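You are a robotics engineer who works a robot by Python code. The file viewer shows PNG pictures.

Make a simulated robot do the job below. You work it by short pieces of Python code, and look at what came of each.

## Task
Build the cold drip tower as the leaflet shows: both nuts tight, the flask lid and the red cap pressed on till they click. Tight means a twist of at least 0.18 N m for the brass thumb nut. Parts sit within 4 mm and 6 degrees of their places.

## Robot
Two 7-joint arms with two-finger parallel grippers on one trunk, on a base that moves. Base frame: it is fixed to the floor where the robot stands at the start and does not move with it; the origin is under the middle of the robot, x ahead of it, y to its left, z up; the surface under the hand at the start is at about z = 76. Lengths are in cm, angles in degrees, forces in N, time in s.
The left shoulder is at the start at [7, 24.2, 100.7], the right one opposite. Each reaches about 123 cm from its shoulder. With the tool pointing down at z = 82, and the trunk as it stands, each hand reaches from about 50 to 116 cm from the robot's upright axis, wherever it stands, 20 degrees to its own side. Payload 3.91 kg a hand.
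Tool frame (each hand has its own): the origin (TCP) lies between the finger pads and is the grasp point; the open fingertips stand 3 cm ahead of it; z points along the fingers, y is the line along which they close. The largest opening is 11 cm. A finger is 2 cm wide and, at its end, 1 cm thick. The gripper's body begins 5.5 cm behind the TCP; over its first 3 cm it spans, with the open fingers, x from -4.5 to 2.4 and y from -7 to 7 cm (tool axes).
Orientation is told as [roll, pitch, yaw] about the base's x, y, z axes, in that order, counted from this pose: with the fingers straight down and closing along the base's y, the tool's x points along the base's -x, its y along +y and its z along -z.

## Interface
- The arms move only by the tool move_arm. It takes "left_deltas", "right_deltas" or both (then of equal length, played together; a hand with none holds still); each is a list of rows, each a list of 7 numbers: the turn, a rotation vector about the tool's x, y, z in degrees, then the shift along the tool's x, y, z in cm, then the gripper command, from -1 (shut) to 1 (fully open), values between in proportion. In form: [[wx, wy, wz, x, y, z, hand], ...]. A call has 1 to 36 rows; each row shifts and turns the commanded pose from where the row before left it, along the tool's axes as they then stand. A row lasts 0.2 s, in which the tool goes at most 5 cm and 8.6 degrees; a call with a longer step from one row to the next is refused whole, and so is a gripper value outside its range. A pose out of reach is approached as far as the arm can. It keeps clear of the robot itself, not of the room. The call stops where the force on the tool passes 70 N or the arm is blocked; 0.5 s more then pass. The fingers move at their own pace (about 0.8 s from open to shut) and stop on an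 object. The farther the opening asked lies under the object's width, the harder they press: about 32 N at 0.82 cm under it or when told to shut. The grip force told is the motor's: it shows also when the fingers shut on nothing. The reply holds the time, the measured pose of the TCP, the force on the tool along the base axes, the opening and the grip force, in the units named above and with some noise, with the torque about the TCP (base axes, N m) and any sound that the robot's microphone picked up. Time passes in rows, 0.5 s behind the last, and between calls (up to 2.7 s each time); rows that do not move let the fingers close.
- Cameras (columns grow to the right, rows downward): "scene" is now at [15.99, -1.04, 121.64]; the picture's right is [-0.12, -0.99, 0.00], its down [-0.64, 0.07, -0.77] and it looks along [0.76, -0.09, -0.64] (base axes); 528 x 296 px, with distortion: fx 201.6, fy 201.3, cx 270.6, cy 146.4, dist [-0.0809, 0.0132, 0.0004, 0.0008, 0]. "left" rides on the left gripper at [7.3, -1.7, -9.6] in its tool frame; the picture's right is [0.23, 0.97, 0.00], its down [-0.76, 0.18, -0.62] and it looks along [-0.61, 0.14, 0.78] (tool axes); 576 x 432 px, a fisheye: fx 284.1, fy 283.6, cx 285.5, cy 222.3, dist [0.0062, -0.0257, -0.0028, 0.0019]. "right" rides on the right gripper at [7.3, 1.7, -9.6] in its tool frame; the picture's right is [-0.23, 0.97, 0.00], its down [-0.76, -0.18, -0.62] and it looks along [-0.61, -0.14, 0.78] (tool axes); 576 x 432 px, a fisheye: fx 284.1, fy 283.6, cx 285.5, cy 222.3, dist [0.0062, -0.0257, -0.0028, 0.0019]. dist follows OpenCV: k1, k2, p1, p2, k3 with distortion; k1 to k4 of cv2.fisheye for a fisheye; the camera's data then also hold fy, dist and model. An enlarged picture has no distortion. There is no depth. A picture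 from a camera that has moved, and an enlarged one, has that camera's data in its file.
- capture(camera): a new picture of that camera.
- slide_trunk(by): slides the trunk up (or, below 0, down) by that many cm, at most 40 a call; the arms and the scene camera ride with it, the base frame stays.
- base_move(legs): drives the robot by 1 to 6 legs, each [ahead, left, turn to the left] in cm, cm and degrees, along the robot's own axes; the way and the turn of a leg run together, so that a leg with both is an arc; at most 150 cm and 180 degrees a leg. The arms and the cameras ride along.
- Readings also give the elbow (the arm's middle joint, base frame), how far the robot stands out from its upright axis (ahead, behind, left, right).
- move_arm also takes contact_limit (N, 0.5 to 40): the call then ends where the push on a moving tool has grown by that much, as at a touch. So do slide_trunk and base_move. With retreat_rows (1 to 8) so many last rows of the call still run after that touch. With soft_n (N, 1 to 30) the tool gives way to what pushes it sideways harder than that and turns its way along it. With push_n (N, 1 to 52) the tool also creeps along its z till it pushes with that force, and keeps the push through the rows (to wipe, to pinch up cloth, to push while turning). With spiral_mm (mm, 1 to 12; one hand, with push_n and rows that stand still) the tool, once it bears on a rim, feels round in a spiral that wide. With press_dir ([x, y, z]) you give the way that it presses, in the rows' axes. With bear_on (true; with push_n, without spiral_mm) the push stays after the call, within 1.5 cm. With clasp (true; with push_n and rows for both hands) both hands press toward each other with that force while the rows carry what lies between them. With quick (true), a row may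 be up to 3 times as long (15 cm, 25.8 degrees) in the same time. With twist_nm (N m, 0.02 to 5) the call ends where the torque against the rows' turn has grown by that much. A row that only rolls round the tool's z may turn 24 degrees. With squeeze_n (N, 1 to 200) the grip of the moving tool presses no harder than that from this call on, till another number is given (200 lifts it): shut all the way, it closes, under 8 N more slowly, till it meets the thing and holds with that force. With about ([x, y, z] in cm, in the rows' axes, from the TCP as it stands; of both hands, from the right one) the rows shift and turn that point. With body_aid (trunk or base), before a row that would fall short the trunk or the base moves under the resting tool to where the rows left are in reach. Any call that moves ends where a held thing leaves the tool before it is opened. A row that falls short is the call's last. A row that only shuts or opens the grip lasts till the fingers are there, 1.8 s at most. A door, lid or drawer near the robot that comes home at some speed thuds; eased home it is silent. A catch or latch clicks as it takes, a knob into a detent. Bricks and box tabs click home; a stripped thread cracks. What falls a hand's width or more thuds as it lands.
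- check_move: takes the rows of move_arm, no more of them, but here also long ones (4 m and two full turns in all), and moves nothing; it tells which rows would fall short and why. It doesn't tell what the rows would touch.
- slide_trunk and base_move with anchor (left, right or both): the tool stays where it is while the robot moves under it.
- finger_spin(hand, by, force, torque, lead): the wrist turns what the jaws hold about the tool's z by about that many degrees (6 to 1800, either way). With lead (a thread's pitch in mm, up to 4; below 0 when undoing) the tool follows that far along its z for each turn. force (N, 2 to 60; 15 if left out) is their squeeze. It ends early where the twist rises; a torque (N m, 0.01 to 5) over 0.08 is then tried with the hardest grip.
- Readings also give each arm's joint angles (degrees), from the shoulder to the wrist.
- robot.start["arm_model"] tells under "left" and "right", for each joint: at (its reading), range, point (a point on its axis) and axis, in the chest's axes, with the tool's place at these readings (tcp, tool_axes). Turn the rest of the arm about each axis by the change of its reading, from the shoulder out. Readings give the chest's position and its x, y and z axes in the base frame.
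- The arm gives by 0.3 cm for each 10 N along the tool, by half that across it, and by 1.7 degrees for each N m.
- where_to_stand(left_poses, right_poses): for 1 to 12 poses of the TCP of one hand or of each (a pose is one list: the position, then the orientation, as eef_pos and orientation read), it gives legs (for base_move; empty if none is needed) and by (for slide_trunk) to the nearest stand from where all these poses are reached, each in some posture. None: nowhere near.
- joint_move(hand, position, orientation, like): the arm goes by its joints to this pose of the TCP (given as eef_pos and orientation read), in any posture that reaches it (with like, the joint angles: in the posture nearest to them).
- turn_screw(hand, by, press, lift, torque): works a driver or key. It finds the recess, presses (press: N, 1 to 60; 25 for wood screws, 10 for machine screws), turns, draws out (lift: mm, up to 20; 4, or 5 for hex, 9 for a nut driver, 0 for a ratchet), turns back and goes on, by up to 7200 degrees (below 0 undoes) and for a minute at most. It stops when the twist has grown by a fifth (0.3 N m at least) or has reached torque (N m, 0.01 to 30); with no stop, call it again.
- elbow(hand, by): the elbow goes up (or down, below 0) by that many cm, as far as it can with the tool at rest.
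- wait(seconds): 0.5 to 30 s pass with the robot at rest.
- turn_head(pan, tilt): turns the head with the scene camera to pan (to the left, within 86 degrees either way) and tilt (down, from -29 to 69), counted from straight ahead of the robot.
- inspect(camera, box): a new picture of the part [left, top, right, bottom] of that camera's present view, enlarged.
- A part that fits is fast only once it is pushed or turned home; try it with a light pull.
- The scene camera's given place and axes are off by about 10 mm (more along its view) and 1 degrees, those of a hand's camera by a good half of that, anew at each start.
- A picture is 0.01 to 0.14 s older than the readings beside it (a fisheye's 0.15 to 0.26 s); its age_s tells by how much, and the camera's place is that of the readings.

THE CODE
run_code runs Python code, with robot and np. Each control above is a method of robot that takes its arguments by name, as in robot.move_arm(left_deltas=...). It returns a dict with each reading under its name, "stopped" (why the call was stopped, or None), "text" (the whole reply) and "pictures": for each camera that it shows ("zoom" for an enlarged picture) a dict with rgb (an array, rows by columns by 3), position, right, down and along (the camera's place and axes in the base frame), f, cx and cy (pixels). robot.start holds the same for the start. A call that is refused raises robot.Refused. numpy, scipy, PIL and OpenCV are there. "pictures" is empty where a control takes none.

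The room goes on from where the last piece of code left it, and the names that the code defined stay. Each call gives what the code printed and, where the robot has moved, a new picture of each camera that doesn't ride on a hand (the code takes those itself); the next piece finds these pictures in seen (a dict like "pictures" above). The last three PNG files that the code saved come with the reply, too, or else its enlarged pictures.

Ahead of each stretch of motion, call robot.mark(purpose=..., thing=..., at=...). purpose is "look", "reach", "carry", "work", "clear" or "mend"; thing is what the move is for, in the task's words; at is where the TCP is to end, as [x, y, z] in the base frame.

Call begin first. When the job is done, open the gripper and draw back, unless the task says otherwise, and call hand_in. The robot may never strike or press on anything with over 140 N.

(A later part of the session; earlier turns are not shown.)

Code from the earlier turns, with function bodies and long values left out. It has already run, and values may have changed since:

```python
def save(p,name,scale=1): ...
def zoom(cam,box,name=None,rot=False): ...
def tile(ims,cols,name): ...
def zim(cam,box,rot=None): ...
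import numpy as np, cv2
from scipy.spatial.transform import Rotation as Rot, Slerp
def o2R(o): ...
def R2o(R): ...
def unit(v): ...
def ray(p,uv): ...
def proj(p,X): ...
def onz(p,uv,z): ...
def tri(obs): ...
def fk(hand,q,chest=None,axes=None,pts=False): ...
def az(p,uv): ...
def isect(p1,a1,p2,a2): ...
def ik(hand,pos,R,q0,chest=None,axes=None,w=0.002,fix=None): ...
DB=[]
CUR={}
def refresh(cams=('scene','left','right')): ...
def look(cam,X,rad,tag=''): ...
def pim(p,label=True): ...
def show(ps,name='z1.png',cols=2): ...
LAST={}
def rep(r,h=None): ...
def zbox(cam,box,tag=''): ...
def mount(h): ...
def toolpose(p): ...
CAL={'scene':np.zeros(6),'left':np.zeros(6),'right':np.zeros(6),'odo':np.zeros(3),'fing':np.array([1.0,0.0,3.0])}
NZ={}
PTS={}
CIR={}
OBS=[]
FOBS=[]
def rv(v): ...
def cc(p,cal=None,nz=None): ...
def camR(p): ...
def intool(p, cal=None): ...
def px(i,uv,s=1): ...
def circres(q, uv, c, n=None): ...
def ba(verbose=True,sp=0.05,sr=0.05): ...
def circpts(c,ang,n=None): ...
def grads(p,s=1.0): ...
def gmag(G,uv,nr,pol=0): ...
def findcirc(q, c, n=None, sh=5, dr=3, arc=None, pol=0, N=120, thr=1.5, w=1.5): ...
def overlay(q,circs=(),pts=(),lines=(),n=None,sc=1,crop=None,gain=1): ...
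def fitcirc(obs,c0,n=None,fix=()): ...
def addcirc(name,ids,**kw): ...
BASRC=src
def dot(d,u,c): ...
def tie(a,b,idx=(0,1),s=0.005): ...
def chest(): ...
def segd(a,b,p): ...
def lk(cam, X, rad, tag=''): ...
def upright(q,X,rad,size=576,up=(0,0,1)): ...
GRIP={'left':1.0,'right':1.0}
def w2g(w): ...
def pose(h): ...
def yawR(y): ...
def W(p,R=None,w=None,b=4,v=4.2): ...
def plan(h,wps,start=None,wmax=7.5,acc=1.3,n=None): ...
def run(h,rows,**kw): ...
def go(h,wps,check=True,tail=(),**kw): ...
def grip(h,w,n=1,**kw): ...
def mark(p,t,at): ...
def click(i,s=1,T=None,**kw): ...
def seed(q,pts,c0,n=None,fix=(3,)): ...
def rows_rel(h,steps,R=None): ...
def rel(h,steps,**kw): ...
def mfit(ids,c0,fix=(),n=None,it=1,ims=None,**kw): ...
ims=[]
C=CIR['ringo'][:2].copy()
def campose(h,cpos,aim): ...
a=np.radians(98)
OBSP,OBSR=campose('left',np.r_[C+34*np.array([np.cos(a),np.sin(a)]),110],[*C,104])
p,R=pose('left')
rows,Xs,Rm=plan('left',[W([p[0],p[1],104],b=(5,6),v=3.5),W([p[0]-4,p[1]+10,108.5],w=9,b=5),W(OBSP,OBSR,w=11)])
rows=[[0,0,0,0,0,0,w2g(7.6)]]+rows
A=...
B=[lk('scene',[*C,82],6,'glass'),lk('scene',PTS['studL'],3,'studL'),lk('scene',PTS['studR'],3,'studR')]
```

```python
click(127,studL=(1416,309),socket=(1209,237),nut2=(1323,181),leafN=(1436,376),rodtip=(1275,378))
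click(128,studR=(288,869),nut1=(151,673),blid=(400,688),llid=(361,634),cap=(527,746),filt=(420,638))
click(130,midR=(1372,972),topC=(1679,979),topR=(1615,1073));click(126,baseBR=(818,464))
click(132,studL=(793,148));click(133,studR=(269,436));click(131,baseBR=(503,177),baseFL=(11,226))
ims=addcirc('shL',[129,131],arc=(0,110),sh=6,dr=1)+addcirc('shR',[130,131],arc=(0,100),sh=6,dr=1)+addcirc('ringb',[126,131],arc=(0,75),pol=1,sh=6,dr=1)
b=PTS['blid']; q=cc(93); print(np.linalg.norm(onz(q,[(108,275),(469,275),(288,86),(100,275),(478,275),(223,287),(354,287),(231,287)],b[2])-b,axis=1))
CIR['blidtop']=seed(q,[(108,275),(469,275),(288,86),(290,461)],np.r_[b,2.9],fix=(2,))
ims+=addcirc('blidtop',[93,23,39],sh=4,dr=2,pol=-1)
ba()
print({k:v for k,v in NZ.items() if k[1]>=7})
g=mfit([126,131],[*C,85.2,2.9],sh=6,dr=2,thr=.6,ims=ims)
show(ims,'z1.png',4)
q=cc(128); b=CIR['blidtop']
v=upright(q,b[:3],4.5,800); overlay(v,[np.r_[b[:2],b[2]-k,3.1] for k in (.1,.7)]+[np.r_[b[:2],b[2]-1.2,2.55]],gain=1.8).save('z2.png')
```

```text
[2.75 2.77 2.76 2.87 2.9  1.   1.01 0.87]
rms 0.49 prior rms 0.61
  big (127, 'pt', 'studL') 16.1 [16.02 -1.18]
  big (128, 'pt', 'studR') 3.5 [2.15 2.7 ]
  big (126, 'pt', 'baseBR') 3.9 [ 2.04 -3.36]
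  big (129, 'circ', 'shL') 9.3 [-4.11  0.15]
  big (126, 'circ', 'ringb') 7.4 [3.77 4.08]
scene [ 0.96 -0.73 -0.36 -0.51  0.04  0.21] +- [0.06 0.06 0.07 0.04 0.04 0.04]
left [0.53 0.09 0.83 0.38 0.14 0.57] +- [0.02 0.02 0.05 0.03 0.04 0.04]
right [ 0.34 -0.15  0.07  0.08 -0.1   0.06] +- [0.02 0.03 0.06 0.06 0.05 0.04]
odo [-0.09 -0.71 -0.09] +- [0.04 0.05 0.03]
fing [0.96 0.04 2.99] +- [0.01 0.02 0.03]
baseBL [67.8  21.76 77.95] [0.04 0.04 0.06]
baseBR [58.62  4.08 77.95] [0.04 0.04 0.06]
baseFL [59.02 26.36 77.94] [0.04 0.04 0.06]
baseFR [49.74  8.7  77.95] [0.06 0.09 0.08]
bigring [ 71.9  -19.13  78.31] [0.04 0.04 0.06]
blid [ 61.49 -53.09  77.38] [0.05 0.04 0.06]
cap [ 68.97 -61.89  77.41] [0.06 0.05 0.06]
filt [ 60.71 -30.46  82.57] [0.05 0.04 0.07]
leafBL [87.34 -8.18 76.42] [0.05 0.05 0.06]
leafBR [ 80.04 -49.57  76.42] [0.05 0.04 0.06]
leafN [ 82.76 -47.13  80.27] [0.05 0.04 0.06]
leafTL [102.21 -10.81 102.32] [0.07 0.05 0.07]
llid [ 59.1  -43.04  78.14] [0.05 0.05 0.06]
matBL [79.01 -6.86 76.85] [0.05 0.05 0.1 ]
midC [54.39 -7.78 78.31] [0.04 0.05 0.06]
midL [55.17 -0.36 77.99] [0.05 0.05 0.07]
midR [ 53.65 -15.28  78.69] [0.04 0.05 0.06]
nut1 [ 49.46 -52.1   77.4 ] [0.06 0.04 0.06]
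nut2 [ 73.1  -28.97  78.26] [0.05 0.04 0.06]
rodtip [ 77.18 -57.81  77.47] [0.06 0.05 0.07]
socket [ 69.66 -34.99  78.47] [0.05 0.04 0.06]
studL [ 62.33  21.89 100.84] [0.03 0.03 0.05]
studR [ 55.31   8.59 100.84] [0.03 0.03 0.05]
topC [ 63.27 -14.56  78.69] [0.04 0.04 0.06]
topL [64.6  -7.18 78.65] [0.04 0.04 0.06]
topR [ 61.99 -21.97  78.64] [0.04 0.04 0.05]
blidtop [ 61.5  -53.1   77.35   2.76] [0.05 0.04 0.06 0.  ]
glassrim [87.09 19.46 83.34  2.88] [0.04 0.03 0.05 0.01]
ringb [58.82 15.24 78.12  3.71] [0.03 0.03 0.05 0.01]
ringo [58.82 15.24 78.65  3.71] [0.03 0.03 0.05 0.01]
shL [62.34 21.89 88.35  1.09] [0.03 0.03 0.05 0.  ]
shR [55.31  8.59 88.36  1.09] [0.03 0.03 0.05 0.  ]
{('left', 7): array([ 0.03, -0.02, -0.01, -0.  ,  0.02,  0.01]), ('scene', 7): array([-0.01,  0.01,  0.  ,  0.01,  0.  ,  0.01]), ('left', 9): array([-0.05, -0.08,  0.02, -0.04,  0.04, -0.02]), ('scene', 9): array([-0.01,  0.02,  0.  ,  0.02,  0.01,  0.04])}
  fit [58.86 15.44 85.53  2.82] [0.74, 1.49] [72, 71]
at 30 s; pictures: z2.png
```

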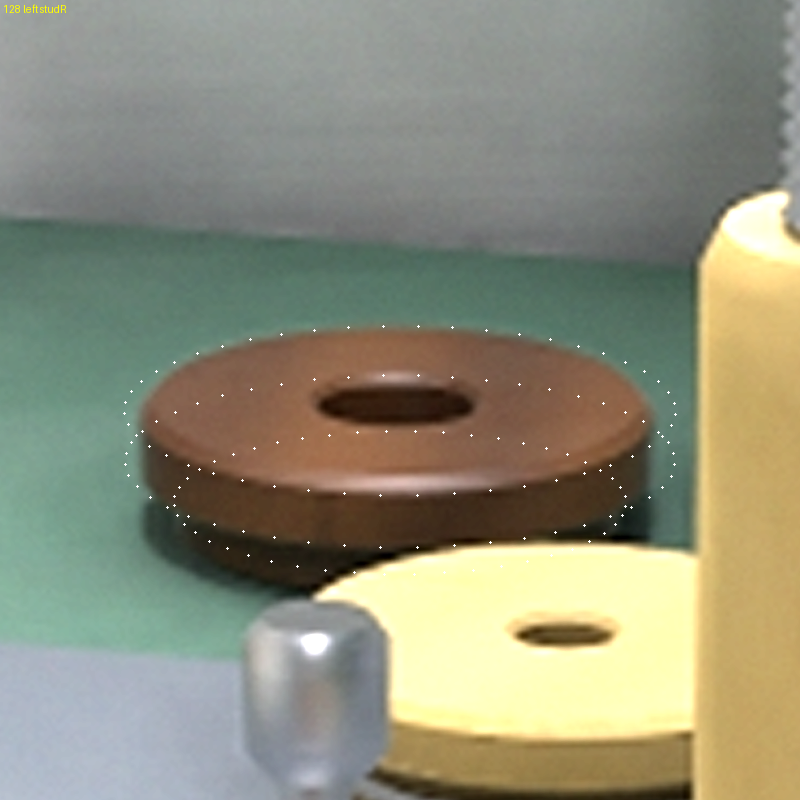

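```python
print(DB[124]['position'],DB[124]['along']*100,DB[124]['age_s'])
refresh(); print(CUR['left']['position'],CUR['left']['along']*100,CUR['left']['age_s'])
A=[lk('left',[*C,82],6,'glass'),lk('left',PTS['studL'],3,'studL'),lk('left',PTS['studR'],3,'studR'),lk('left',CIR['shL'],3,'shL'),lk('left',CIR['shR'],3,'shR')]
cs=[CIR['ringb'],CIR['shL'],CIR['shR'],np.r_[PTS['studL'],.3],np.r_[PTS['studR'],.3],np.r_[PTS['nut2'],.4]]
show([overlay(cc(i),cs) for i in [126,127,129,A[0],A[1],A[3]]],'z1.png',3)
print([(DB[i]['f'],DB[i]['cx'],DB[i]['cy']) for i in (126,127,129)],[(a['f'],a['cx'],a['cy']) for a in A])
```

```text
[ 54.03  48.69 110.01] [ 13.74 -97.45 -17.73] 0.239
[ 54.03  48.69 110.01] [ 13.74 -97.45 -17.73] 0.239
[(1495.5, 319.8, 1170.1), (2148.8, -14.3, 612.2), (2148.8, 11.4, 1465.6)] [(1517.7, 320.3, 1178.9), (2148.8, -14.3, 604.1), (2148.8, 556.1, 382.8), (2148.8, 11.9, 1461.0), (2148.8, 551.6, 1004.8)]
at 30 s; pictures: z1.png
```

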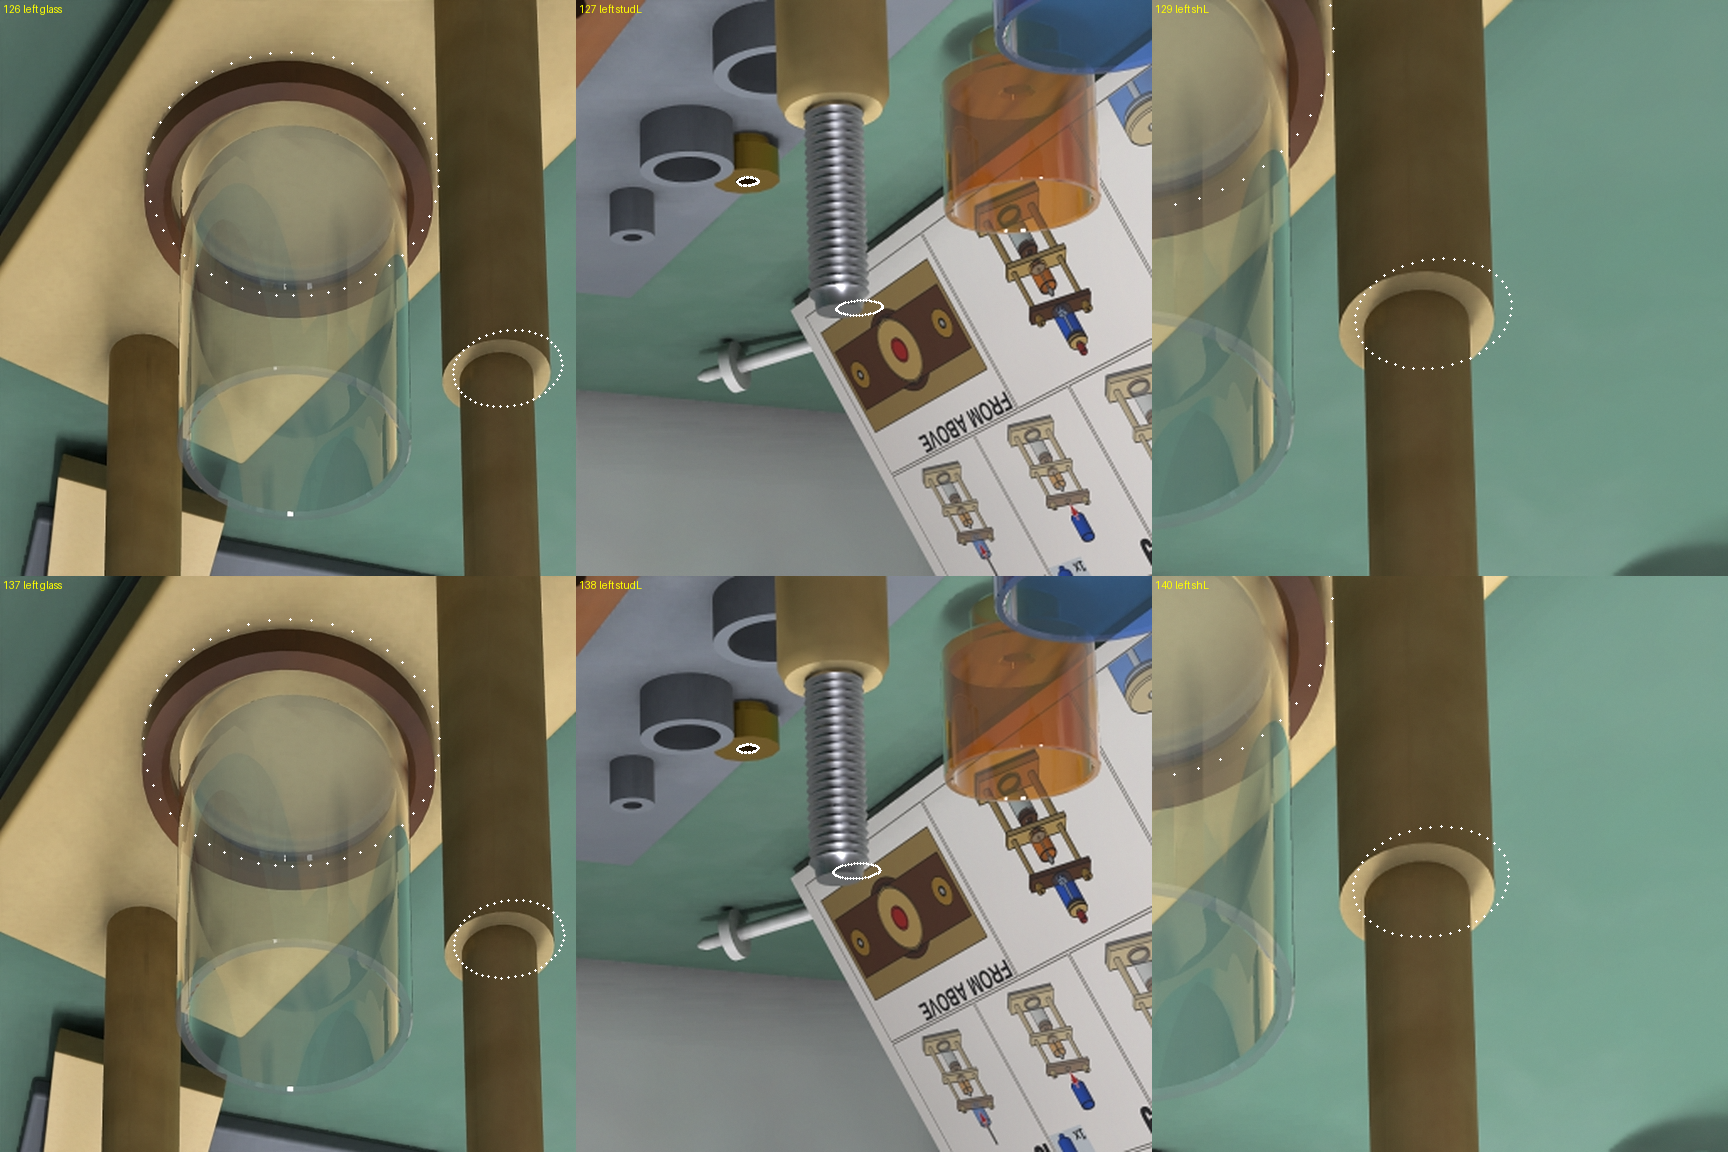

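```python
LOOSE={('left',9):10}
BASRC=BASRC.replace("[sp,sp,sp,sr,sr,sr]*len(keys)]","np.concatenate([np.array([sp,sp,sp,sr,sr,sr])*LOOSE.get(k,1) for k in keys])]"); exec(BASRC)
ims=addcirc('shL',[129,126],arc=(0,110),sh=22,dr=1,pol=-1)+addcirc('shR',[130],arc=(0,80),sh=14,dr=1,pol=-1)+addcirc('ringb',[126],arc=(0,75),pol=1,sh=14,dr=2)+addcirc('ringo',[126],arc=(180,75),pol=1,sh=14,dr=2)
ba(['ringo','ringb','shL','shR','studL','blidtop'])
print({k:v for k,v in NZ.items() if k[1]>=7})
show(ims,'z1.png',3)
```

```text
rms 0.26 prior rms 0.54
scene [ 0.95 -0.74 -0.32 -0.55  0.06  0.15] +- [0.06 0.07 0.09 0.04 0.04 0.04]
left [0.55 0.07 0.86 0.35 0.09 0.54] +- [0.02 0.03 0.08 0.04 0.05 0.04]
right [ 0.36 -0.16  0.1   0.08 -0.15  0.05] +- [0.02 0.03 0.09 0.06 0.05 0.04]
odo [-0.13 -0.76 -0.06] +- [0.04 0.05 0.03]
fing [0.96 0.02 3.  ] +- [0.01 0.03 0.03]
studL [ 62.31  21.85 100.77] [0.04 0.03 0.08]
blidtop [ 61.5  -53.12  77.36   2.76] [0.06 0.04 0.09 0.  ]
ringb [58.83 15.2  78.01  3.7 ] [0.04 0.03 0.08 0.01]
ringo [58.83 15.2  78.58  3.71] [0.04 0.03 0.08 0.01]
shL [62.31 21.85 88.29  1.1 ] [0.04 0.03 0.08 0.  ]
shR [55.35  8.55 88.3   1.1 ] [0.04 0.03 0.08 0.  ]
{('left', 7): array([ 0.03, -0.03,  0.02,  0.  ,  0.02,  0.01]), ('scene', 7): array([-0.01,  0.  , -0.  , -0.  , -0.  , -0.  ]), ('left', 9): array([ 0.19, -0.12, -0.39, -0.09, -0.06, -0.08]), ('scene', 9): array([-0.  ,  0.02,  0.02,  0.01,  0.  ,  0.02])}
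at 30 s; pictures: z1.png
```

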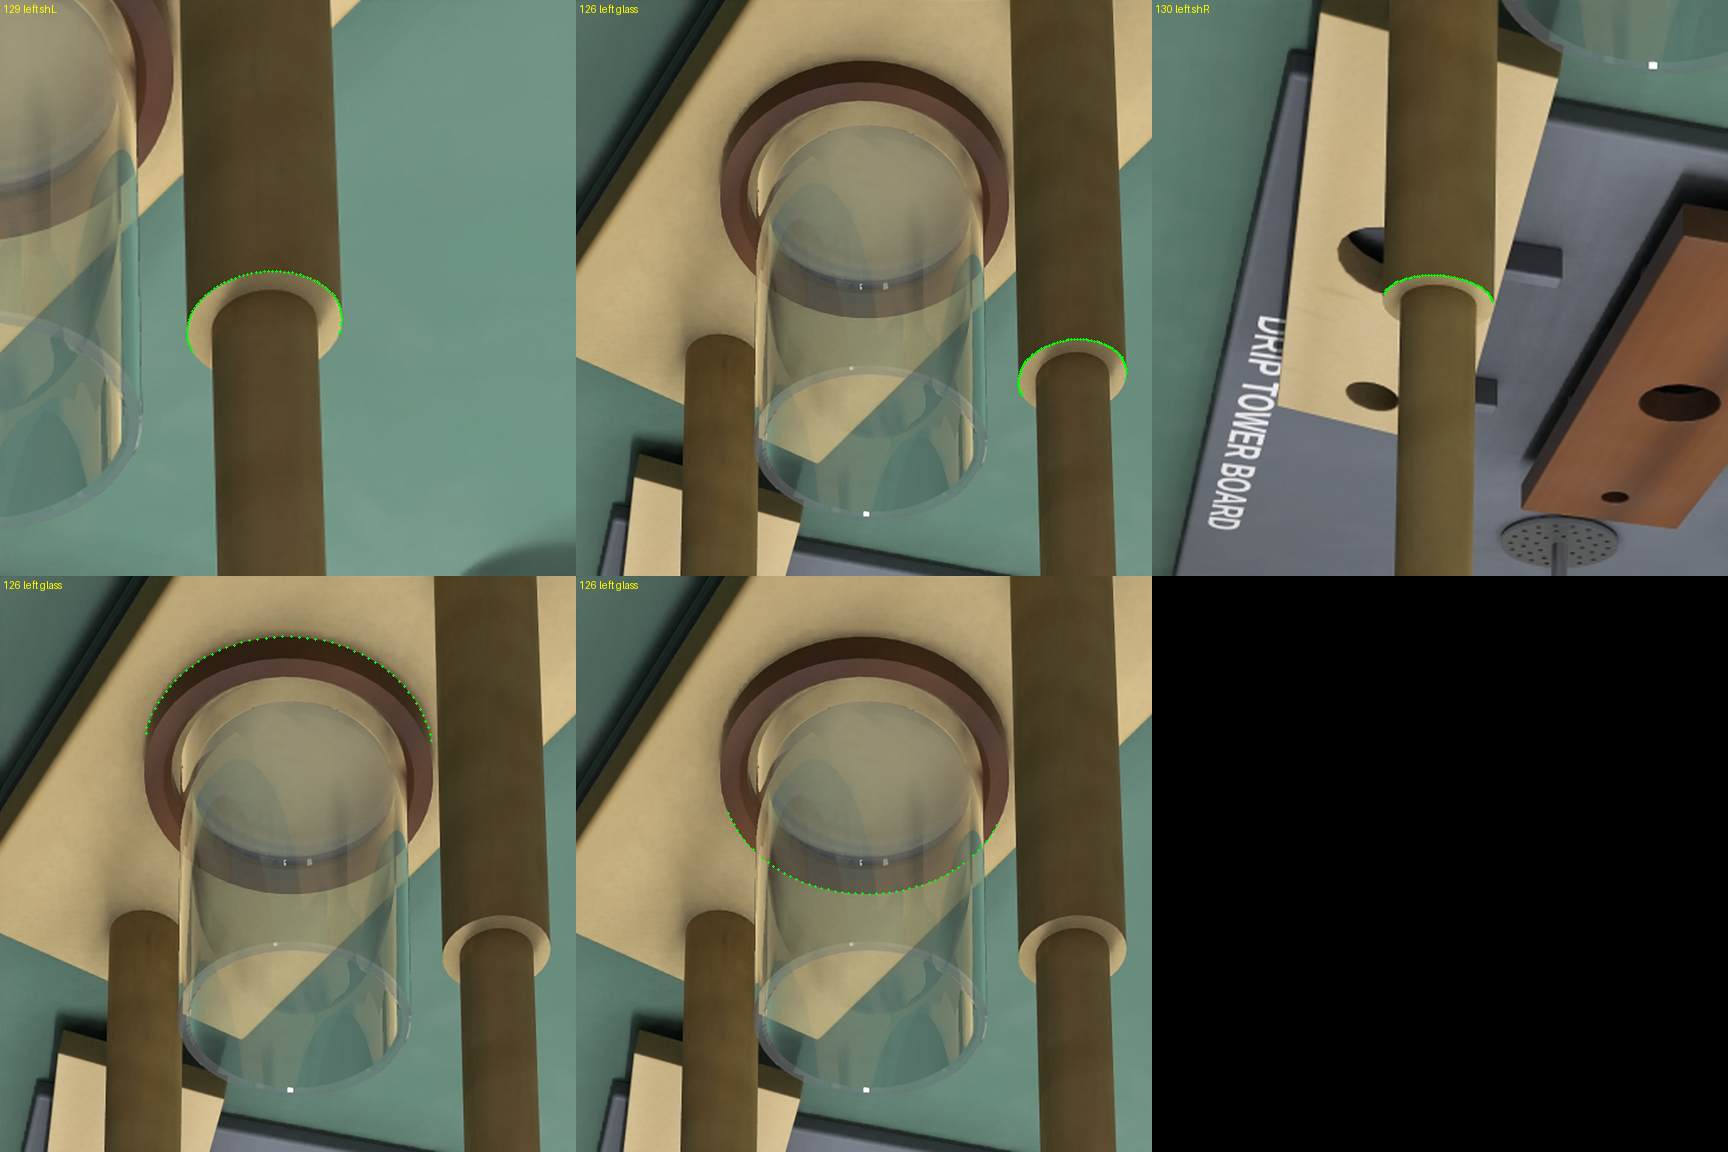

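```python
for c_ in ('scene','left','right'):
    for s_ in (2,3,4,5,7): LOOSE[(c_,s_)]=3
LOOSE[('scene',9)]=5
r=robot.wait(seconds=1.0); rep(r)
refresh(); print(CUR['left']['position'],CUR['right']['position'],DB[82]['position'],CUR['scene']['position'],DB[80]['position'],DB[123]['position'])
lib8=r'''
def track(i,j,n,half=22,srch=30):
    # carry the click n from picture i over to picture j (about the same viewpoint)
    o=[o for o in OBS if o[0]==i and o[1]=='pt' and o[2]==n][0]; a=cc(i); b=cc(j); X=PTS[n]
    ub=proj(b,X)[0]; H,W=b['rgb'].shape[:2]
    if not(half<ub[0]<W-half and half<ub[1]<H-half): return None
    g=np.stack(np.meshgrid(np.arange(-half,half+1),np.arange(-half,half+1)),-1).reshape(-1,2)
    m=(proj(a,onz(b,ub+g,X[2]))-proj(a,X)[0]+o[3]).reshape(2*half+1,-1,2).astype(np.float32)
    T=cv2.remap(a['rgb'],m[...,0],m[...,1],cv2.INTER_LINEAR,borderMode=cv2.BORDER_REPLICATE)
    s=half+srch; I=cv2.getRectSubPix(np.ascontiguousarray(b['rgb']),(2*s+1,2*s+1),(float(ub[0]),float(ub[1])))
    M=cv2.matchTemplate(I,T,cv2.TM_CCOEFF_NORMED); y,x=np.unravel_index(M.argmax(),M.shape)
    if M.max()<0.85 or min(x,y)==0 or max(x,y)==2*srch: return None
    sx=(M[y,x-1]-M[y,x+1])/(2*(M[y,x-1]-2*M[y,x]+M[y,x+1])); sy=(M[y-1,x]-M[y+1,x])/(2*(M[y-1,x]-2*M[y,x]+M[y+1,x]))
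    return ub+[x+sx-srch,y+sy-srch]
GONE=set()
def trackall(i,j):
    j=j if isinstance(j,int) else j['id']; got=[]
    for n in [o[2] for o in OBS if o[0]==i and o[1]=='pt' and o[2] in PTS and o[2] not in GONE]:
        uv=track(i,j,n)
        if uv is not None: click(j,**{n:uv}); got.append(n)
    return got
'''
exec(lib8)
A=[lk('left',[*C,82],6,'glass'),lk('left',PTS['studL'],3,'studL'),lk('left',PTS['studR'],3,'studR'),lk('left',CIR['shL'],3,'shL'),lk('left',CIR['shR'],3,'shR')]
B=[lk('scene',[*C,82],6,'glass'),lk('scene',PTS['studL'],3,'studL'),lk('scene',PTS['studR'],3,'studR')]+[lk('scene',X,r,t) for t,X,r in [('mid',PTS['midC'],7),('top',PTS['topC'],7),('rings',(68,-28,78),9),('lids',(60,-50,77),9),('leaf',PTS['leafN'],9)]]
D=[lk('right',X,r,t) for t,X,r in [('blid',PTS['blid'],4),('cap',PTS['cap'],3),('nut1',PTS['nut1'],2.5),('rod',(81,-53,77),6),('socket',PTS['socket'],4),('mid',PTS['midC'],8)]]
for i,j in zip([126,127,128,129,130,131,132,133,86,87,88,89,92,93,94,95,96,97,98],A+B+D): print(i,j['id'],trackall(i,j))
addcirc('shL',[A[3],B[0]],arc=(0,110),sh=12,dr=1,pol=-1);addcirc('shR',[A[4],B[0]],arc=(0,80),sh=10,dr=1,pol=-1);addcirc('ringb',[A[0],B[0]],arc=(0,75),pol=1,sh=8,dr=1);addcirc('ringo',[A[0]],arc=(180,75),pol=1,sh=8,dr=1)
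addcirc('blidtop',[D[0]],sh=8,dr=2,pol=-1)
ba(['ringo','ringb','shL','shR','studL','blidtop'])
print({k:v for k,v in NZ.items() if k[1]>=7})
ims=[];g=mfit([A[0],B[0]],[*C,85.25,2.9],sh=4,dr=2,thr=.6,ims=ims)
show(ims+[overlay(cc(A[0]),[g]),overlay(cc(B[0]),[g])])
```

```text
t 30.5 stopped: None
left pos [55.71, 37.0, 107.67] ori [11.2, -40.0, -99.0] F [-0.8, 0.8, 0.4] M [-0.01, 0.03, -0.02] w 10.9 gf 0.1 q [72.7, 57.3, -71.3, 135.7, 90.1, -58.1, -19.2] elb [38.05, 96.84, 114.55]
right pos [61.81, -53.13, 92.87] ori [0.1, -0.1, 42.7] F [0.4, -0.4, 0.0] M [0.0, 0.03, 0.02] w 11.01 gf 0.0 q [4.2, 72.6, 3.7, 88.3, 72.3, -96.9, -45.4] elb [11.78, -46.86, 107.36]
  * left_mean force [-0.14, 0.08, -0.1]
  * right_mean force [-0.05, 0.07, 0.05]
[ 54.03  48.69 110.02] [ 55.32 -56.82 102.34] [ 55.23 -56.95 102.37] [ 15.64  27.58 143.95] [ 15.86  27.38 144.01] [ 15.64  27.59 143.95]
126 145 ['baseBR']
127 146 ['studL', 'socket', 'nut2', 'leafN', 'rodtip']
128 147 ['studR', 'nut1', 'blid', 'llid', 'cap', 'filt']
129 148 []
130 149 ['midR', 'topC', 'topR']
131 150 ['baseBR']
132 151 ['studL']
133 152 ['studR']
86 153 ['midL', 'midC', 'midR']
87 154 ['topL', 'topC', 'topR']
88 155 ['bigring', 'nut2', 'socket', 'topC', 'topR', 'filt']
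89 156 ['llid', 'blid']
92 157 ['leafN', 'leafBR', 'rodtip']
93 158 ['blid']
94 159 []
95 160 ['nut1']
96 161 ['leafBR', 'leafN']
97 162 ['socket']
98 163 ['midR', 'midC', 'midL', 'baseBR', 'baseBL', 'baseFR']
rms 0.3 prior rms 0.45
  big (146, 'pt', 'studL') 4.3 [4.29 0.01]
  big (148, 'circ', 'shL') 6.4 [ 2.51 -1.43]
  big (145, 'circ', 'ringo') 3.6 [-0.45 -0.11]
scene [ 1.06 -0.8  -0.51 -0.54 -0.02  0.13] +- [0.07 0.06 0.09 0.05 0.05 0.04]
left [0.55 0.09 0.72 0.32 0.11 0.48] +- [0.02 0.02 0.07 0.04 0.05 0.04]
right [ 0.33 -0.14 -0.08  0.04 -0.02  0.02] +- [0.02 0.03 0.07 0.08 0.06 0.05]
odo [-0.1  -0.79 -0.04] +- [0.05 0.06 0.04]
fing [0.97 0.09 3.  ] +- [0.01 0.03 0.03]
studL [ 62.2   21.85 100.95] [0.04 0.05 0.05]
blidtop [ 61.49 -53.1   77.51   2.75] [0.06 0.05 0.06 0.  ]
ringb [58.73 15.2  78.17  3.7 ] [0.04 0.04 0.05 0.01]
ringo [58.73 15.19 78.77  3.7 ] [0.04 0.04 0.05 0.01]
shL [62.2  21.85 88.47  1.1 ] [0.04 0.05 0.05 0.  ]
shR [55.25  8.53 88.47  1.1 ] [0.04 0.04 0.05 0.  ]
{('left', 7): array([-0.07,  0.01,  0.01, -0.09,  0.02,  0.03]), ('scene', 7): array([-0.06,  0.01, -0.05,  0.01,  0.03, -0.03]), ('left', 9): array([ 0.05,  0.06, -0.29, -0.04, -0.02, -0.04]), ('scene', 9): array([-0.02,  0.09,  0.  ,  0.06,  0.02,  0.02]), ('left', 11): array([ 0.02, -0.06,  0.04,  0.01, -0.03, -0.  ]), ('right', 11): array([ 0.01,  0.03, -0.02, -0.04,  0.03, -0.02]), ('scene', 11): array([-0.01,  0.02, -0.01,  0.  , -0.  , -0.01])}
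  fit [58.88 15.08 85.3   2.88] [1.0, 1.52] [69, 77]
at 31 s; pictures: scene, z1.png
```

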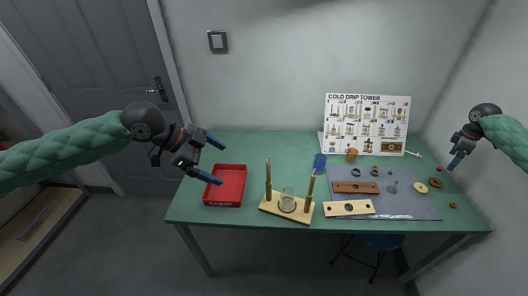

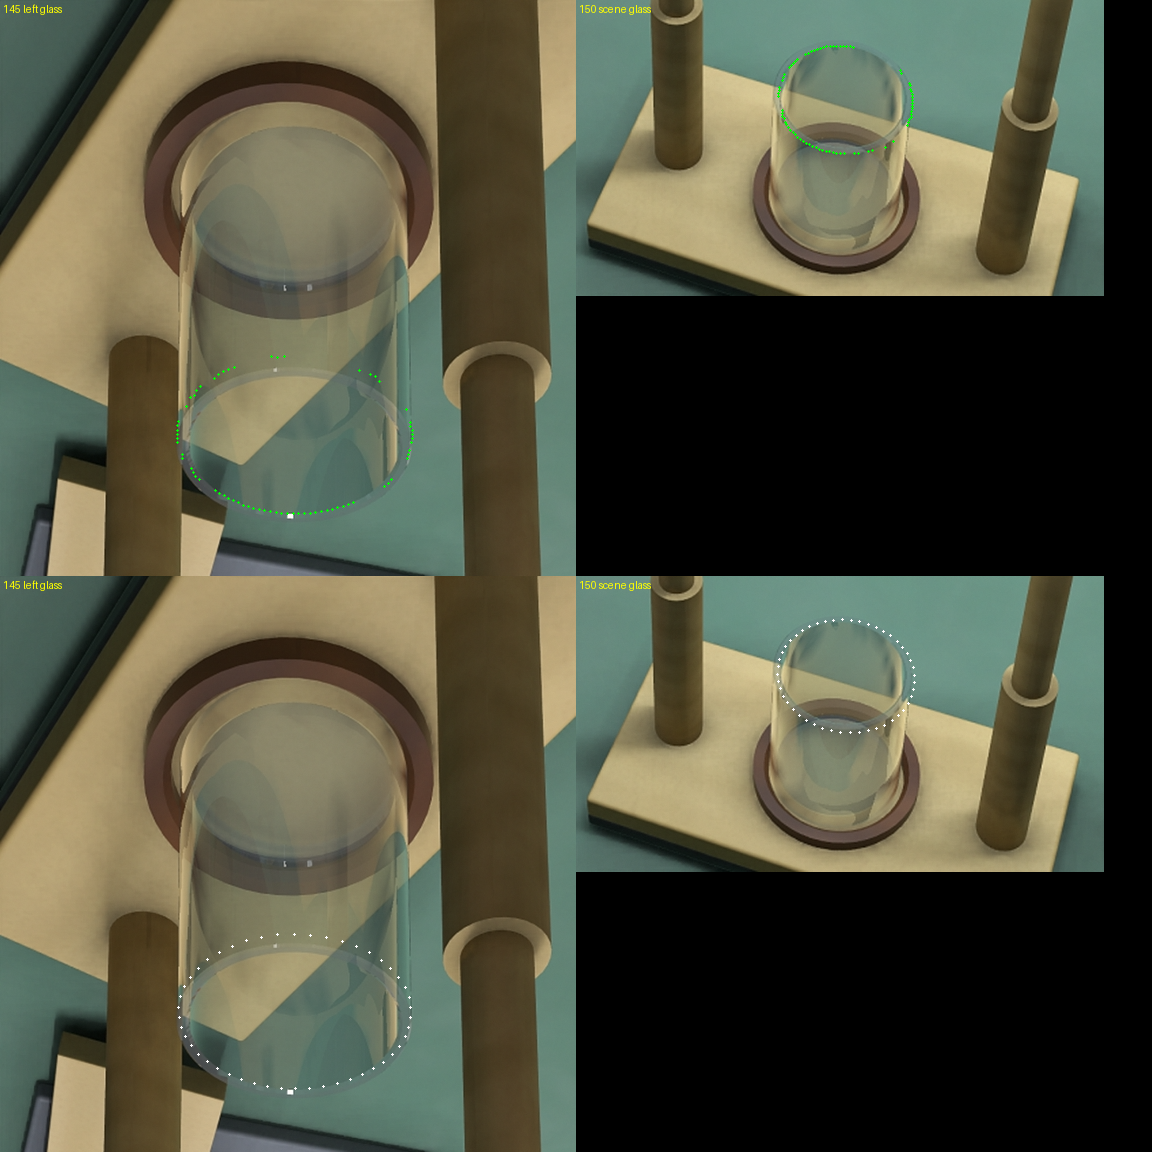

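```python
LOOSE.clear()
BASRC=BASRC.replace("sp=0.05,sr=0.05","sp=0.15,sr=0.08"); exec(BASRC)
OBS[:]=[o for o in OBS if DB[o[0]]['stop'] not in (9,)]
ba(False)
addcirc('shL',[148],arc=(0,110),sh=20,dr=1,pol=-1);addcirc('shR',[149],arc=(0,80),sh=12,dr=1,pol=-1);addcirc('ringb',[145],arc=(0,75),pol=1,sh=12,dr=1);addcirc('ringo',[145],arc=(180,75),pol=1,sh=12,dr=1)
ba(['ringo','ringb','shL','shR','studL','blidtop'])
for k,v in NZ.items(): print(k,v)
_refresh=refresh
def refresh(cams=('scene','left','right')):
    s=_refresh(cams)
    for c in cams:
        for p in DB[::-1]:
            if p['cam']==c and p['tag']=='full' and p['stop']<s and (c,p['stop']) in NZ:
                if np.linalg.norm(p['position']-CUR[c]['position'])<4: NZ[(c,s)]=NZ[(c,p['stop'])].copy()
                break
    return s
g=fitcirc([(cc(145),np.array([(178,441),(413,441),(295,367),(295,521.)])),(cc(150),np.array([(197,95),(336,100),(263,40),(268,153.)]))],[*C,85.2,2.9]); print(g)
GL=g[0]
print(LAST['robot x, y, heading'],LAST['chest position'],LAST['chest axes'])
def tpose(p):
    # pose of the tool in the map, from its camera's fitted pose
    q=cc(p); t=intool(p); R=camR(q)@camR(t).T; return q['position']-R@t['position'],R
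pm,Rm_=tpose(CUR['right']); p,R=pose('right'); print(pm,p)
b=CIR['blidtop']; tgt=np.r_[b[:2],b[2]-0.68+3]+(p-pm); print(tgt)
mark('reach','brown lid',tgt)
go('right',[W(tgt+[0,0,4],yawR(42.5),7.6,b=0,v=3),W(tgt,v=1.6)])
refresh()
A=[lk('right',b,4,'blid'),lk('left',b,4,'blid'),lk('scene',b,4,'blid')]; show(A,'z1.png',3)
```

```text
rms 0.31 prior rms 0.42
  big (113, 'circ', 'ringb') 3.0 [-0.24 -1.12]
  big (146, 'pt', 'studL') 4.2 [4.24 0.15]
  big (148, 'circ', 'shL') 5.7 [ 2.67 -0.86]
  big (145, 'circ', 'ringo') 3.1 [-0.39 -0.03]
scene [ 1.06 -0.77 -0.47 -0.53 -0.03  0.12] +- [0.11 0.1  0.16 0.05 0.06 0.05]
left [0.54 0.08 0.78 0.31 0.12 0.48] +- [0.02 0.03 0.11 0.05 0.06 0.05]
right [ 0.33 -0.14 -0.01  0.08 -0.03  0.04] +- [0.02 0.03 0.12 0.08 0.06 0.06]
odo [-0.1  -0.77 -0.05] +- [0.09 0.1  0.05]
fing [0.97 0.06 3.  ] +- [0.01 0.05 0.03]
rms 0.25 prior rms 0.42
scene [ 1.06 -0.8  -0.48 -0.54 -0.01  0.1 ] +- [0.11 0.1  0.16 0.05 0.06 0.05]
left [0.55 0.08 0.72 0.3  0.1  0.46] +- [0.02 0.03 0.11 0.05 0.06 0.05]
right [ 0.34 -0.13 -0.07  0.08 -0.07  0.02] +- [0.02 0.03 0.12 0.08 0.06 0.06]
odo [-0.11 -0.77 -0.06] +- [0.09 0.1  0.05]
fing [0.97 0.09 3.  ] +- [0.01 0.05 0.03]
studL [ 62.2   21.82 100.94] [0.07 0.07 0.1 ]
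blidtop [ 61.5  -53.11  77.54   2.75] [0.09 0.08 0.11 0.01]
ringb [58.74 15.17 78.18  3.7 ] [0.07 0.07 0.1  0.01]
ringo [58.74 15.17 78.76  3.7 ] [0.07 0.07 0.1  0.01]
shL [62.21 21.82 88.46  1.1 ] [0.07 0.07 0.1  0.  ]
shR [55.27  8.51 88.46  1.1 ] [0.07 0.07 0.1  0.  ]
('left', 1) [ 0.07  0.01 -0.02  0.03  0.04 -0.01]
('left', 2) [ 0.08  0.02 -0.21 -0.02 -0.01  0.  ]
('left', 3) [-0.09 -0.05 -0.1   0.06  0.01  0.06]
('right', 1) [-0.04  0.1   0.01  0.04  0.02 -0.02]
('right', 2) [-0.   -0.09  0.13  0.02 -0.08  0.05]
('right', 3) [-0.14 -0.02  0.08 -0.   -0.03  0.01]
('scene', 1) [ 0.02 -0.05  0.02 -0.01 -0.01  0.01]
('scene', 2) [ 0.04 -0.02  0.01  0.02 -0.02  0.02]
('scene', 3) [ 0.01 -0.01  0.01 -0.02  0.   -0.02]
('right', 4) [ 0.04  0.13  0.13 -0.02  0.04 -0.  ]
('scene', 4) [ 0.01 -0.03 -0.01 -0.02 -0.   -0.  ]
('left', 5) [-0.   -0.09  0.02 -0.01 -0.03  0.03]
('scene', 5) [-0.    0.04 -0.   -0.01 -0.   -0.  ]
('left', 7) [-0.06  0.04  0.05 -0.03  0.01  0.01]
('scene', 7) [-0.04  0.01 -0.03  0.01  0.02 -0.01]
('left', 9) [ 0.05  0.06 -0.29 -0.04 -0.02 -0.04]
('scene', 9) [-0.02  0.09  0.    0.06  0.02  0.02]
('left', 11) [ 0.07 -0.06 -0.11 -0.01 -0.03 -0.04]
('right', 11) [ 0.    0.06 -0.05 -0.04  0.05 -0.04]
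('scene', 11) [-0.01  0.04  0.    0.03  0.01  0.  ]
(array([58.9 , 15.2 , 85.59,  2.91]), [0.19, 0.29])
[-0.27, 28.59, -0.3] [0.86, 28.9, 122.86] [[1.0, -0.0025, -0.0067], [0.0025, 1.0, 0.0025], [0.0067, -0.0025, 1.0]]
[ 61.86 -53.09  92.83] [ 61.85 -53.11  92.75]
[ 61.49 -53.13  79.78]
t 33.2 stopped: None
right pos [61.38, -53.07, 80.18] ori [-0.2, 0.0, 42.6] F [0.0, -0.2, 0.1] M [0.0, 0.03, -0.02] w 7.58 gf 0.0 q [2.1, 67.1, -0.9, 84.4, 66.9, -88.6, -47.6] elb [11.23, -44.79, 102.09]
  * right joints allow a turn about the tool's z of [250.0, -120.0]
8 rows; at [ 61.42 -53.11  80.22] [-0.25  0.1  42.64] err [-0.07  0.02  0.44] [-0.26 -0.1   0.14]
at 33 s; pictures: scene, z1.png
```

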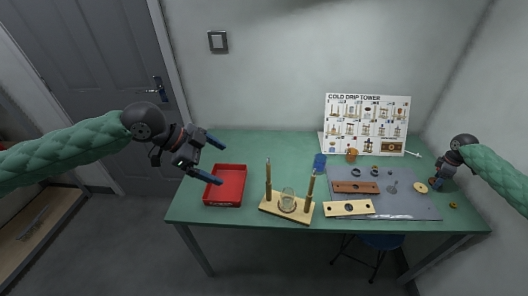

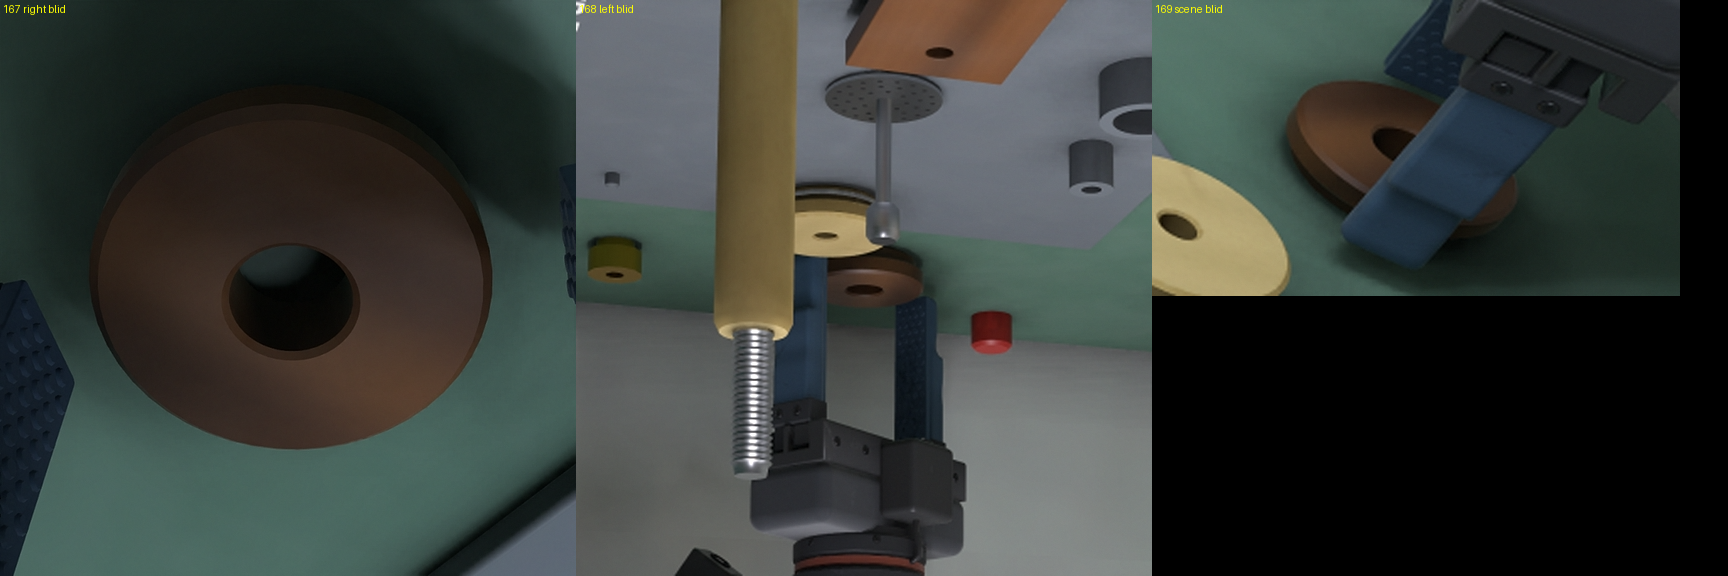

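```python
def lkt(h,Xt,rad,tag=''):
    p,R=tpose(CUR[h]); return lk(h,p+R@np.array(Xt,float),rad,tag)
def fingview(h,w):
    out=[]
    for sy in (-1,1):
        z=lkt(h,[0,sy*w/2,3],1.2,'finger'); a,e,zt=CAL['fing']; q=intool(z)
        uv=proj(q,[[a,sy*(w/2+e),zt],[-a,sy*(w/2+e),zt]]); print(z['id'],sy,uv.round(0).tolist())
        out.append(overlay(q,pts=[uv],gain=2.2))
    return out
ims=fingview('right',7.58)
q=intool(167); c=seed(q,[(98,280),(484,280),(292,120),(292,447)],[0,0,2.6,2.75]); print(c)
c=mfit([q],c,fix=(3,),sh=2,dr=1,thr=.6,arc=(0,130),ims=ims)
show(ims,'z1.png',3)
```

```text
170 -1 [[227.0, 178.0], [335.0, 402.0]]
171 1 [[283.0, 156.0], [307.0, 416.0]]
[-0.03 -0.09  2.52  2.75]
  fit [-0.02 -0.11  2.52  2.75] [0.21] [80]
at 33 s; pictures: z1.png
```

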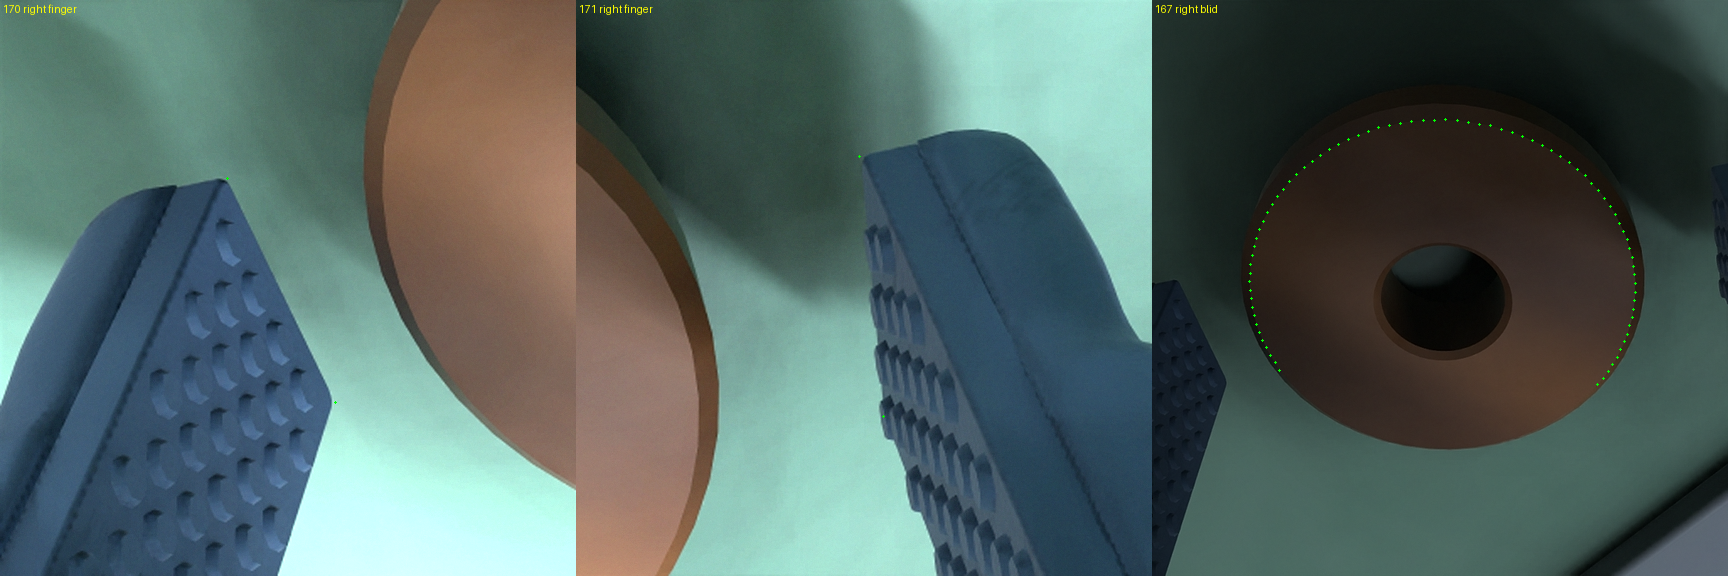

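```python
FOBS+= [(170,1,-1,7.58,np.array([224.,178])),(170,-1,-1,7.58,np.array([333.,402])),(171,1,1,7.58,np.array([286.,156]))]
addcirc('blidtop',[167],sh=8,dr=2,thr=.6,arc=(0,130)); trackall(147,168); ba(['blidtop','ringo'])
CMD={'left':pose('left'),'right':(np.array([61.39,-52.98,80.03]),yawR(42.5))}
lib9=r'''
def integrate(p,R,rows):
    for w in rows: p=p+R@np.array(w[3:6]); R=R@rv(w[:3])
    return p,R
def run(h,rows,**kw):
    r=robot.move_arm(**{h+'_deltas':rows},**kw); GRIP[h]=rows[-1][6]; rep(r,h)
    CMD[h]=pose(h) if (r['stopped'] or 'push_n' in kw or 'soft_n' in kw) else integrate(*CMD[h],rows)
    return r
def go(h,wps,check=True,head=(),tail=(),**kw):
    head=list(head); g=GRIP[h]
    if head: GRIP[h]=head[-1][6]
    rows,Xs,Rm=plan(h,wps,start=integrate(*CMD[h],head)); GRIP[h]=g; rows=head+rows+list(tail)
    if len(rows)>36: raise Exception('too many rows %d'%len(rows))
    if check:
        c=robot.check_move(**{h+'_deltas':rows})
        if 'every row is in reach' not in c['text']: raise Exception(c['text'])
    r=run(h,rows,**kw); p,R=pose(h)
    print(len(rows),'rows; at',p,R2o(R),'err',p-Xs[-1],np.degrees(Rot.from_matrix(R@Rm[-1].T).as_rotvec())); return r
def still(w): return [0,0,0,0,0,0,w2g(w)]
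def rep(r,h=None):
    LAST.update(r)
    print('t',r.get('time'),'stopped:',r['stopped'])
    for k in (['left','right'] if h is None else [h]):
        print(k,'pos',r[k+'_eef_pos'],'ori',r[k+'_orientation'],'F',r[k+'_contact_force'],'M',r[k+'_moment'],'w',r[k+'_grip_width'],'gf',r[k+'_finger_force'],'q',r[k+'_joint angles'],'elb',r[k+'_elbow'])
    known=set(robot.start.keys())
    for l in r['text'].split('\n'):
        if l.split(':')[0] not in known and 'joints allow' not in l and l!=r['stopped']: print('  *',l)
'''
exec(lib9)
mark('reach','brown lid',CMD['right'][0]-[0,0,.3])
r=run('right',[[0,0,0,-.02,-.11,.3,w2g(7)],still(0)],squeeze_n=22)
refresh(['right']); z=lkt('right',[0,0,2.3],4,'blid'); ims=[]
cb=mfit([intool(z)],[0,0,2.25,2.75],fix=(3,),sh=6,dr=2,thr=.6,arc=(0,130),it=2,ims=ims); show(ims)
GONE|={'blid'}
wps=[W([61,-51,97],b=(12,14)),W([GL[0],GL[1]-1,106.5],yawR(27.5),b=(5,4)),W([GL[0],GL[1],98],b=3,v=3),W([GL[0],GL[1],90.3],v=2.5)]
rows,Xs,Rm=plan('right',wps,start=CMD['right']); print(len(rows)); print(Xs); print(robot.check_move(right_deltas=rows)['text'])
```

```text
rms 0.25 prior rms 0.42
scene [ 1.07 -0.82 -0.56 -0.54 -0.01  0.09] +- [0.1  0.09 0.13 0.05 0.06 0.05]
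left [0.55 0.09 0.66 0.3  0.1  0.45] +- [0.02 0.03 0.07 0.04 0.06 0.05]
right [ 0.34 -0.12 -0.13  0.08 -0.06  0.01] +- [0.02 0.03 0.09 0.08 0.06 0.05]
odo [-0.1  -0.78 -0.06] +- [0.08 0.09 0.04]
fing [0.98 0.11 3.  ] +- [0.01 0.03 0.03]
blidtop [ 61.48 -53.12  77.61   2.75] [0.08 0.07 0.09 0.01]
ringo [58.71 15.16 78.81  3.7 ] [0.06 0.06 0.08 0.01]
t 35.0 stopped: None
right pos [61.32, -53.06, 79.79] ori [0.2, 0.2, 42.7] F [0.3, 0.2, 0.3] M [-0.03, -0.02, 0.04] w 5.58 gf 18.3 q [2.5, 66.9, -1.3, 83.9, 66.9, -88.7, -48.0] elb [11.69, -45.01, 101.49]
  fit [-0.04  0.01  2.16  2.75] [0.17] [79]
28
[[ 61.48 -53.05  79.73]
 [ 61.45 -52.93  80.72]
 [ 61.39 -52.67  82.92]
 [ 61.29 -52.23  86.33]
 [ 61.17 -51.03  90.21]
 [ 61.02 -48.81  93.6 ]
 [ 60.87 -45.68  96.18]
 [ 60.72 -42.    97.88]
 [ 60.58 -38.06  98.87]
 [ 60.45 -34.03  99.47]
 [ 60.33 -30.01 100.06]
 [ 60.2  -25.98 100.65]
 [ 60.07 -21.95 101.23]
 [ 59.94 -17.93 101.82]
 [ 59.81 -13.9  102.4 ]
 [ 59.68  -9.88 102.99]
 [ 59.55  -5.85 103.58]
 [ 59.42  -1.82 104.16]
 [ 59.29   2.2  104.75]
 [ 59.16   6.23 105.34]
 [ 59.03  10.17 105.87]
 [ 58.94  13.3  105.19]
 [ 58.9   14.65 102.7 ]
 [ 58.9   14.98  99.82]
 [ 58.9   15.16  97.21]
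 [ 58.9   15.2   94.79]
 [ 58.9   15.2   92.49]
 [ 58.9   15.2   90.97]
 [ 58.9   15.2   90.3 ]]
every row is in reach
at 35 s; pictures: scene, z1.png
```

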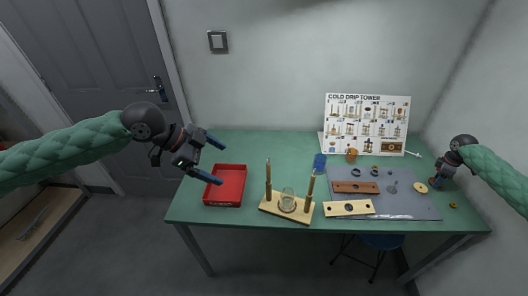

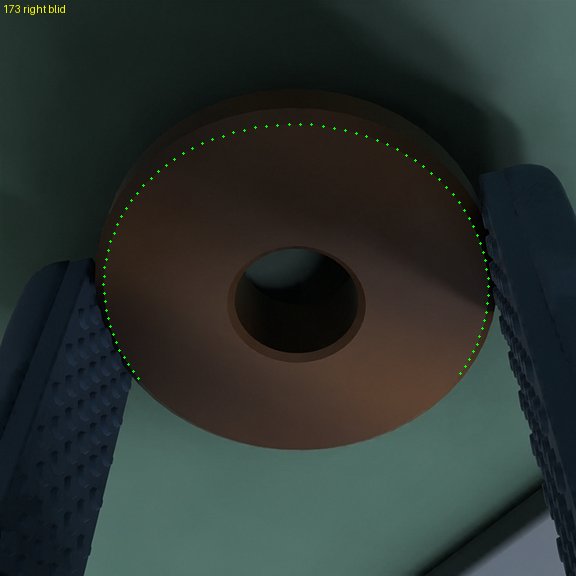

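```python
def simq(h,q0,Xs,Rm,Wt=np.ones(7)):
    q=np.array(q0,float); ch=chest(); p0,R0_=fk(h,q,*ch); off=p0-Xs[0]; Ro=R0_@Rm[0].T; out=[]
    for X,R in zip(Xs,Rm):
        for it in range(3):
            p,T=fk(h,q,*ch); J=np.zeros((6,7))
            for k in range(7):
                d=q.copy(); d[k]+=.01; p2,T2=fk(h,d,*ch); J[:,k]=np.r_[p2-p,Rot.from_matrix(T2@T.T).as_rotvec()]/.01
            e=np.r_[X+off-p,Rot.from_matrix(Ro@R@T.T).as_rotvec()]
            q=q+Wt*(np.linalg.pinv(J*Wt)@e)
        out.append((q.copy(),fk(h,q,*ch,True)[2]-off))
    return out
g0=GRIP['left']
_,X1,R1=plan('left',[W([87.2,19.5,95],yawR(-60),b=(10,6)),W([87.2,19.5,83.9])],start=(np.array([72.97,34.99,127]),yawR(0)))
print(simq('left',[90.3,30.2,-64.0,102.2,95.9,-115.2,73.4],X1,R1)[-1][0],'obs [78.2 13.0 -92.9 73.5 79.9 -81.1 1.8]')
_,X1,R1=plan('left',[W([85,19,98],yawR(-64),b=(9,12)),W([58.9,15.2,99],yawR(-82.5),b=(8,4)),W([58.9,15.2,87.1])],start=(np.array([87.2,19.5,83.9]),yawR(-60)))
print(simq('left',[78.2,13.0,-92.9,73.5,79.9,-81.1,1.8],X1,R1)[-1][0],'obs [79.0 17.0 -97.0 111.0 75.5 -84.3 13.0]')
for q,pt in simq('right',LAST['right_joint angles'],Xs,Rm)[::4]: print(q.round(0),pt[3].round(0),pt[5].round(0))
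```

```text
[ 71.41  12.62 -82.37  73.69  71.45 -87.81   0.23] obs [78.2 13.0 -92.9 73.5 79.9 -81.1 1.8]
[ 78.89  17.13 -96.35 111.13  75.9  -84.97  12.95] obs [79.0 17.0 -97.0 111.0 75.5 -84.3 13.0]
[  2.  67.  -1.  84.  67. -89. -48.] [ 12. -45. 101.] [ 61. -53.  99.]
[  1.  72.   4.  91.  72. -95. -43.] [ 11. -47. 106.] [ 61. -51. 109.]
[   5.   73.    4.  107.   76. -103.  -25.] [ 12. -47. 107.] [ 60. -38. 118.]
[  21.   65.  -10.  120.   75. -112.   -3.] [ 19. -44. 102.] [ 60. -22. 120.]
[  35.   51.  -22.  127.   74. -124.   19.] [ 31. -37.  96.] [ 59.  -6. 123.]
[  45.   34.  -32.  129.   73. -132.   40.] [ 42. -24.  92.] [ 59.  10. 125.]
[  40.   32.  -40.  127.   63. -126.   40.] [ 40. -22.  88.] [ 59.  15. 116.]
[  36.   34.  -43.  126.   57. -119.   36.] [ 37. -24.  86.] [ 59.  15. 109.]
at 35 s; pictures: none, as the robot has not moved
```

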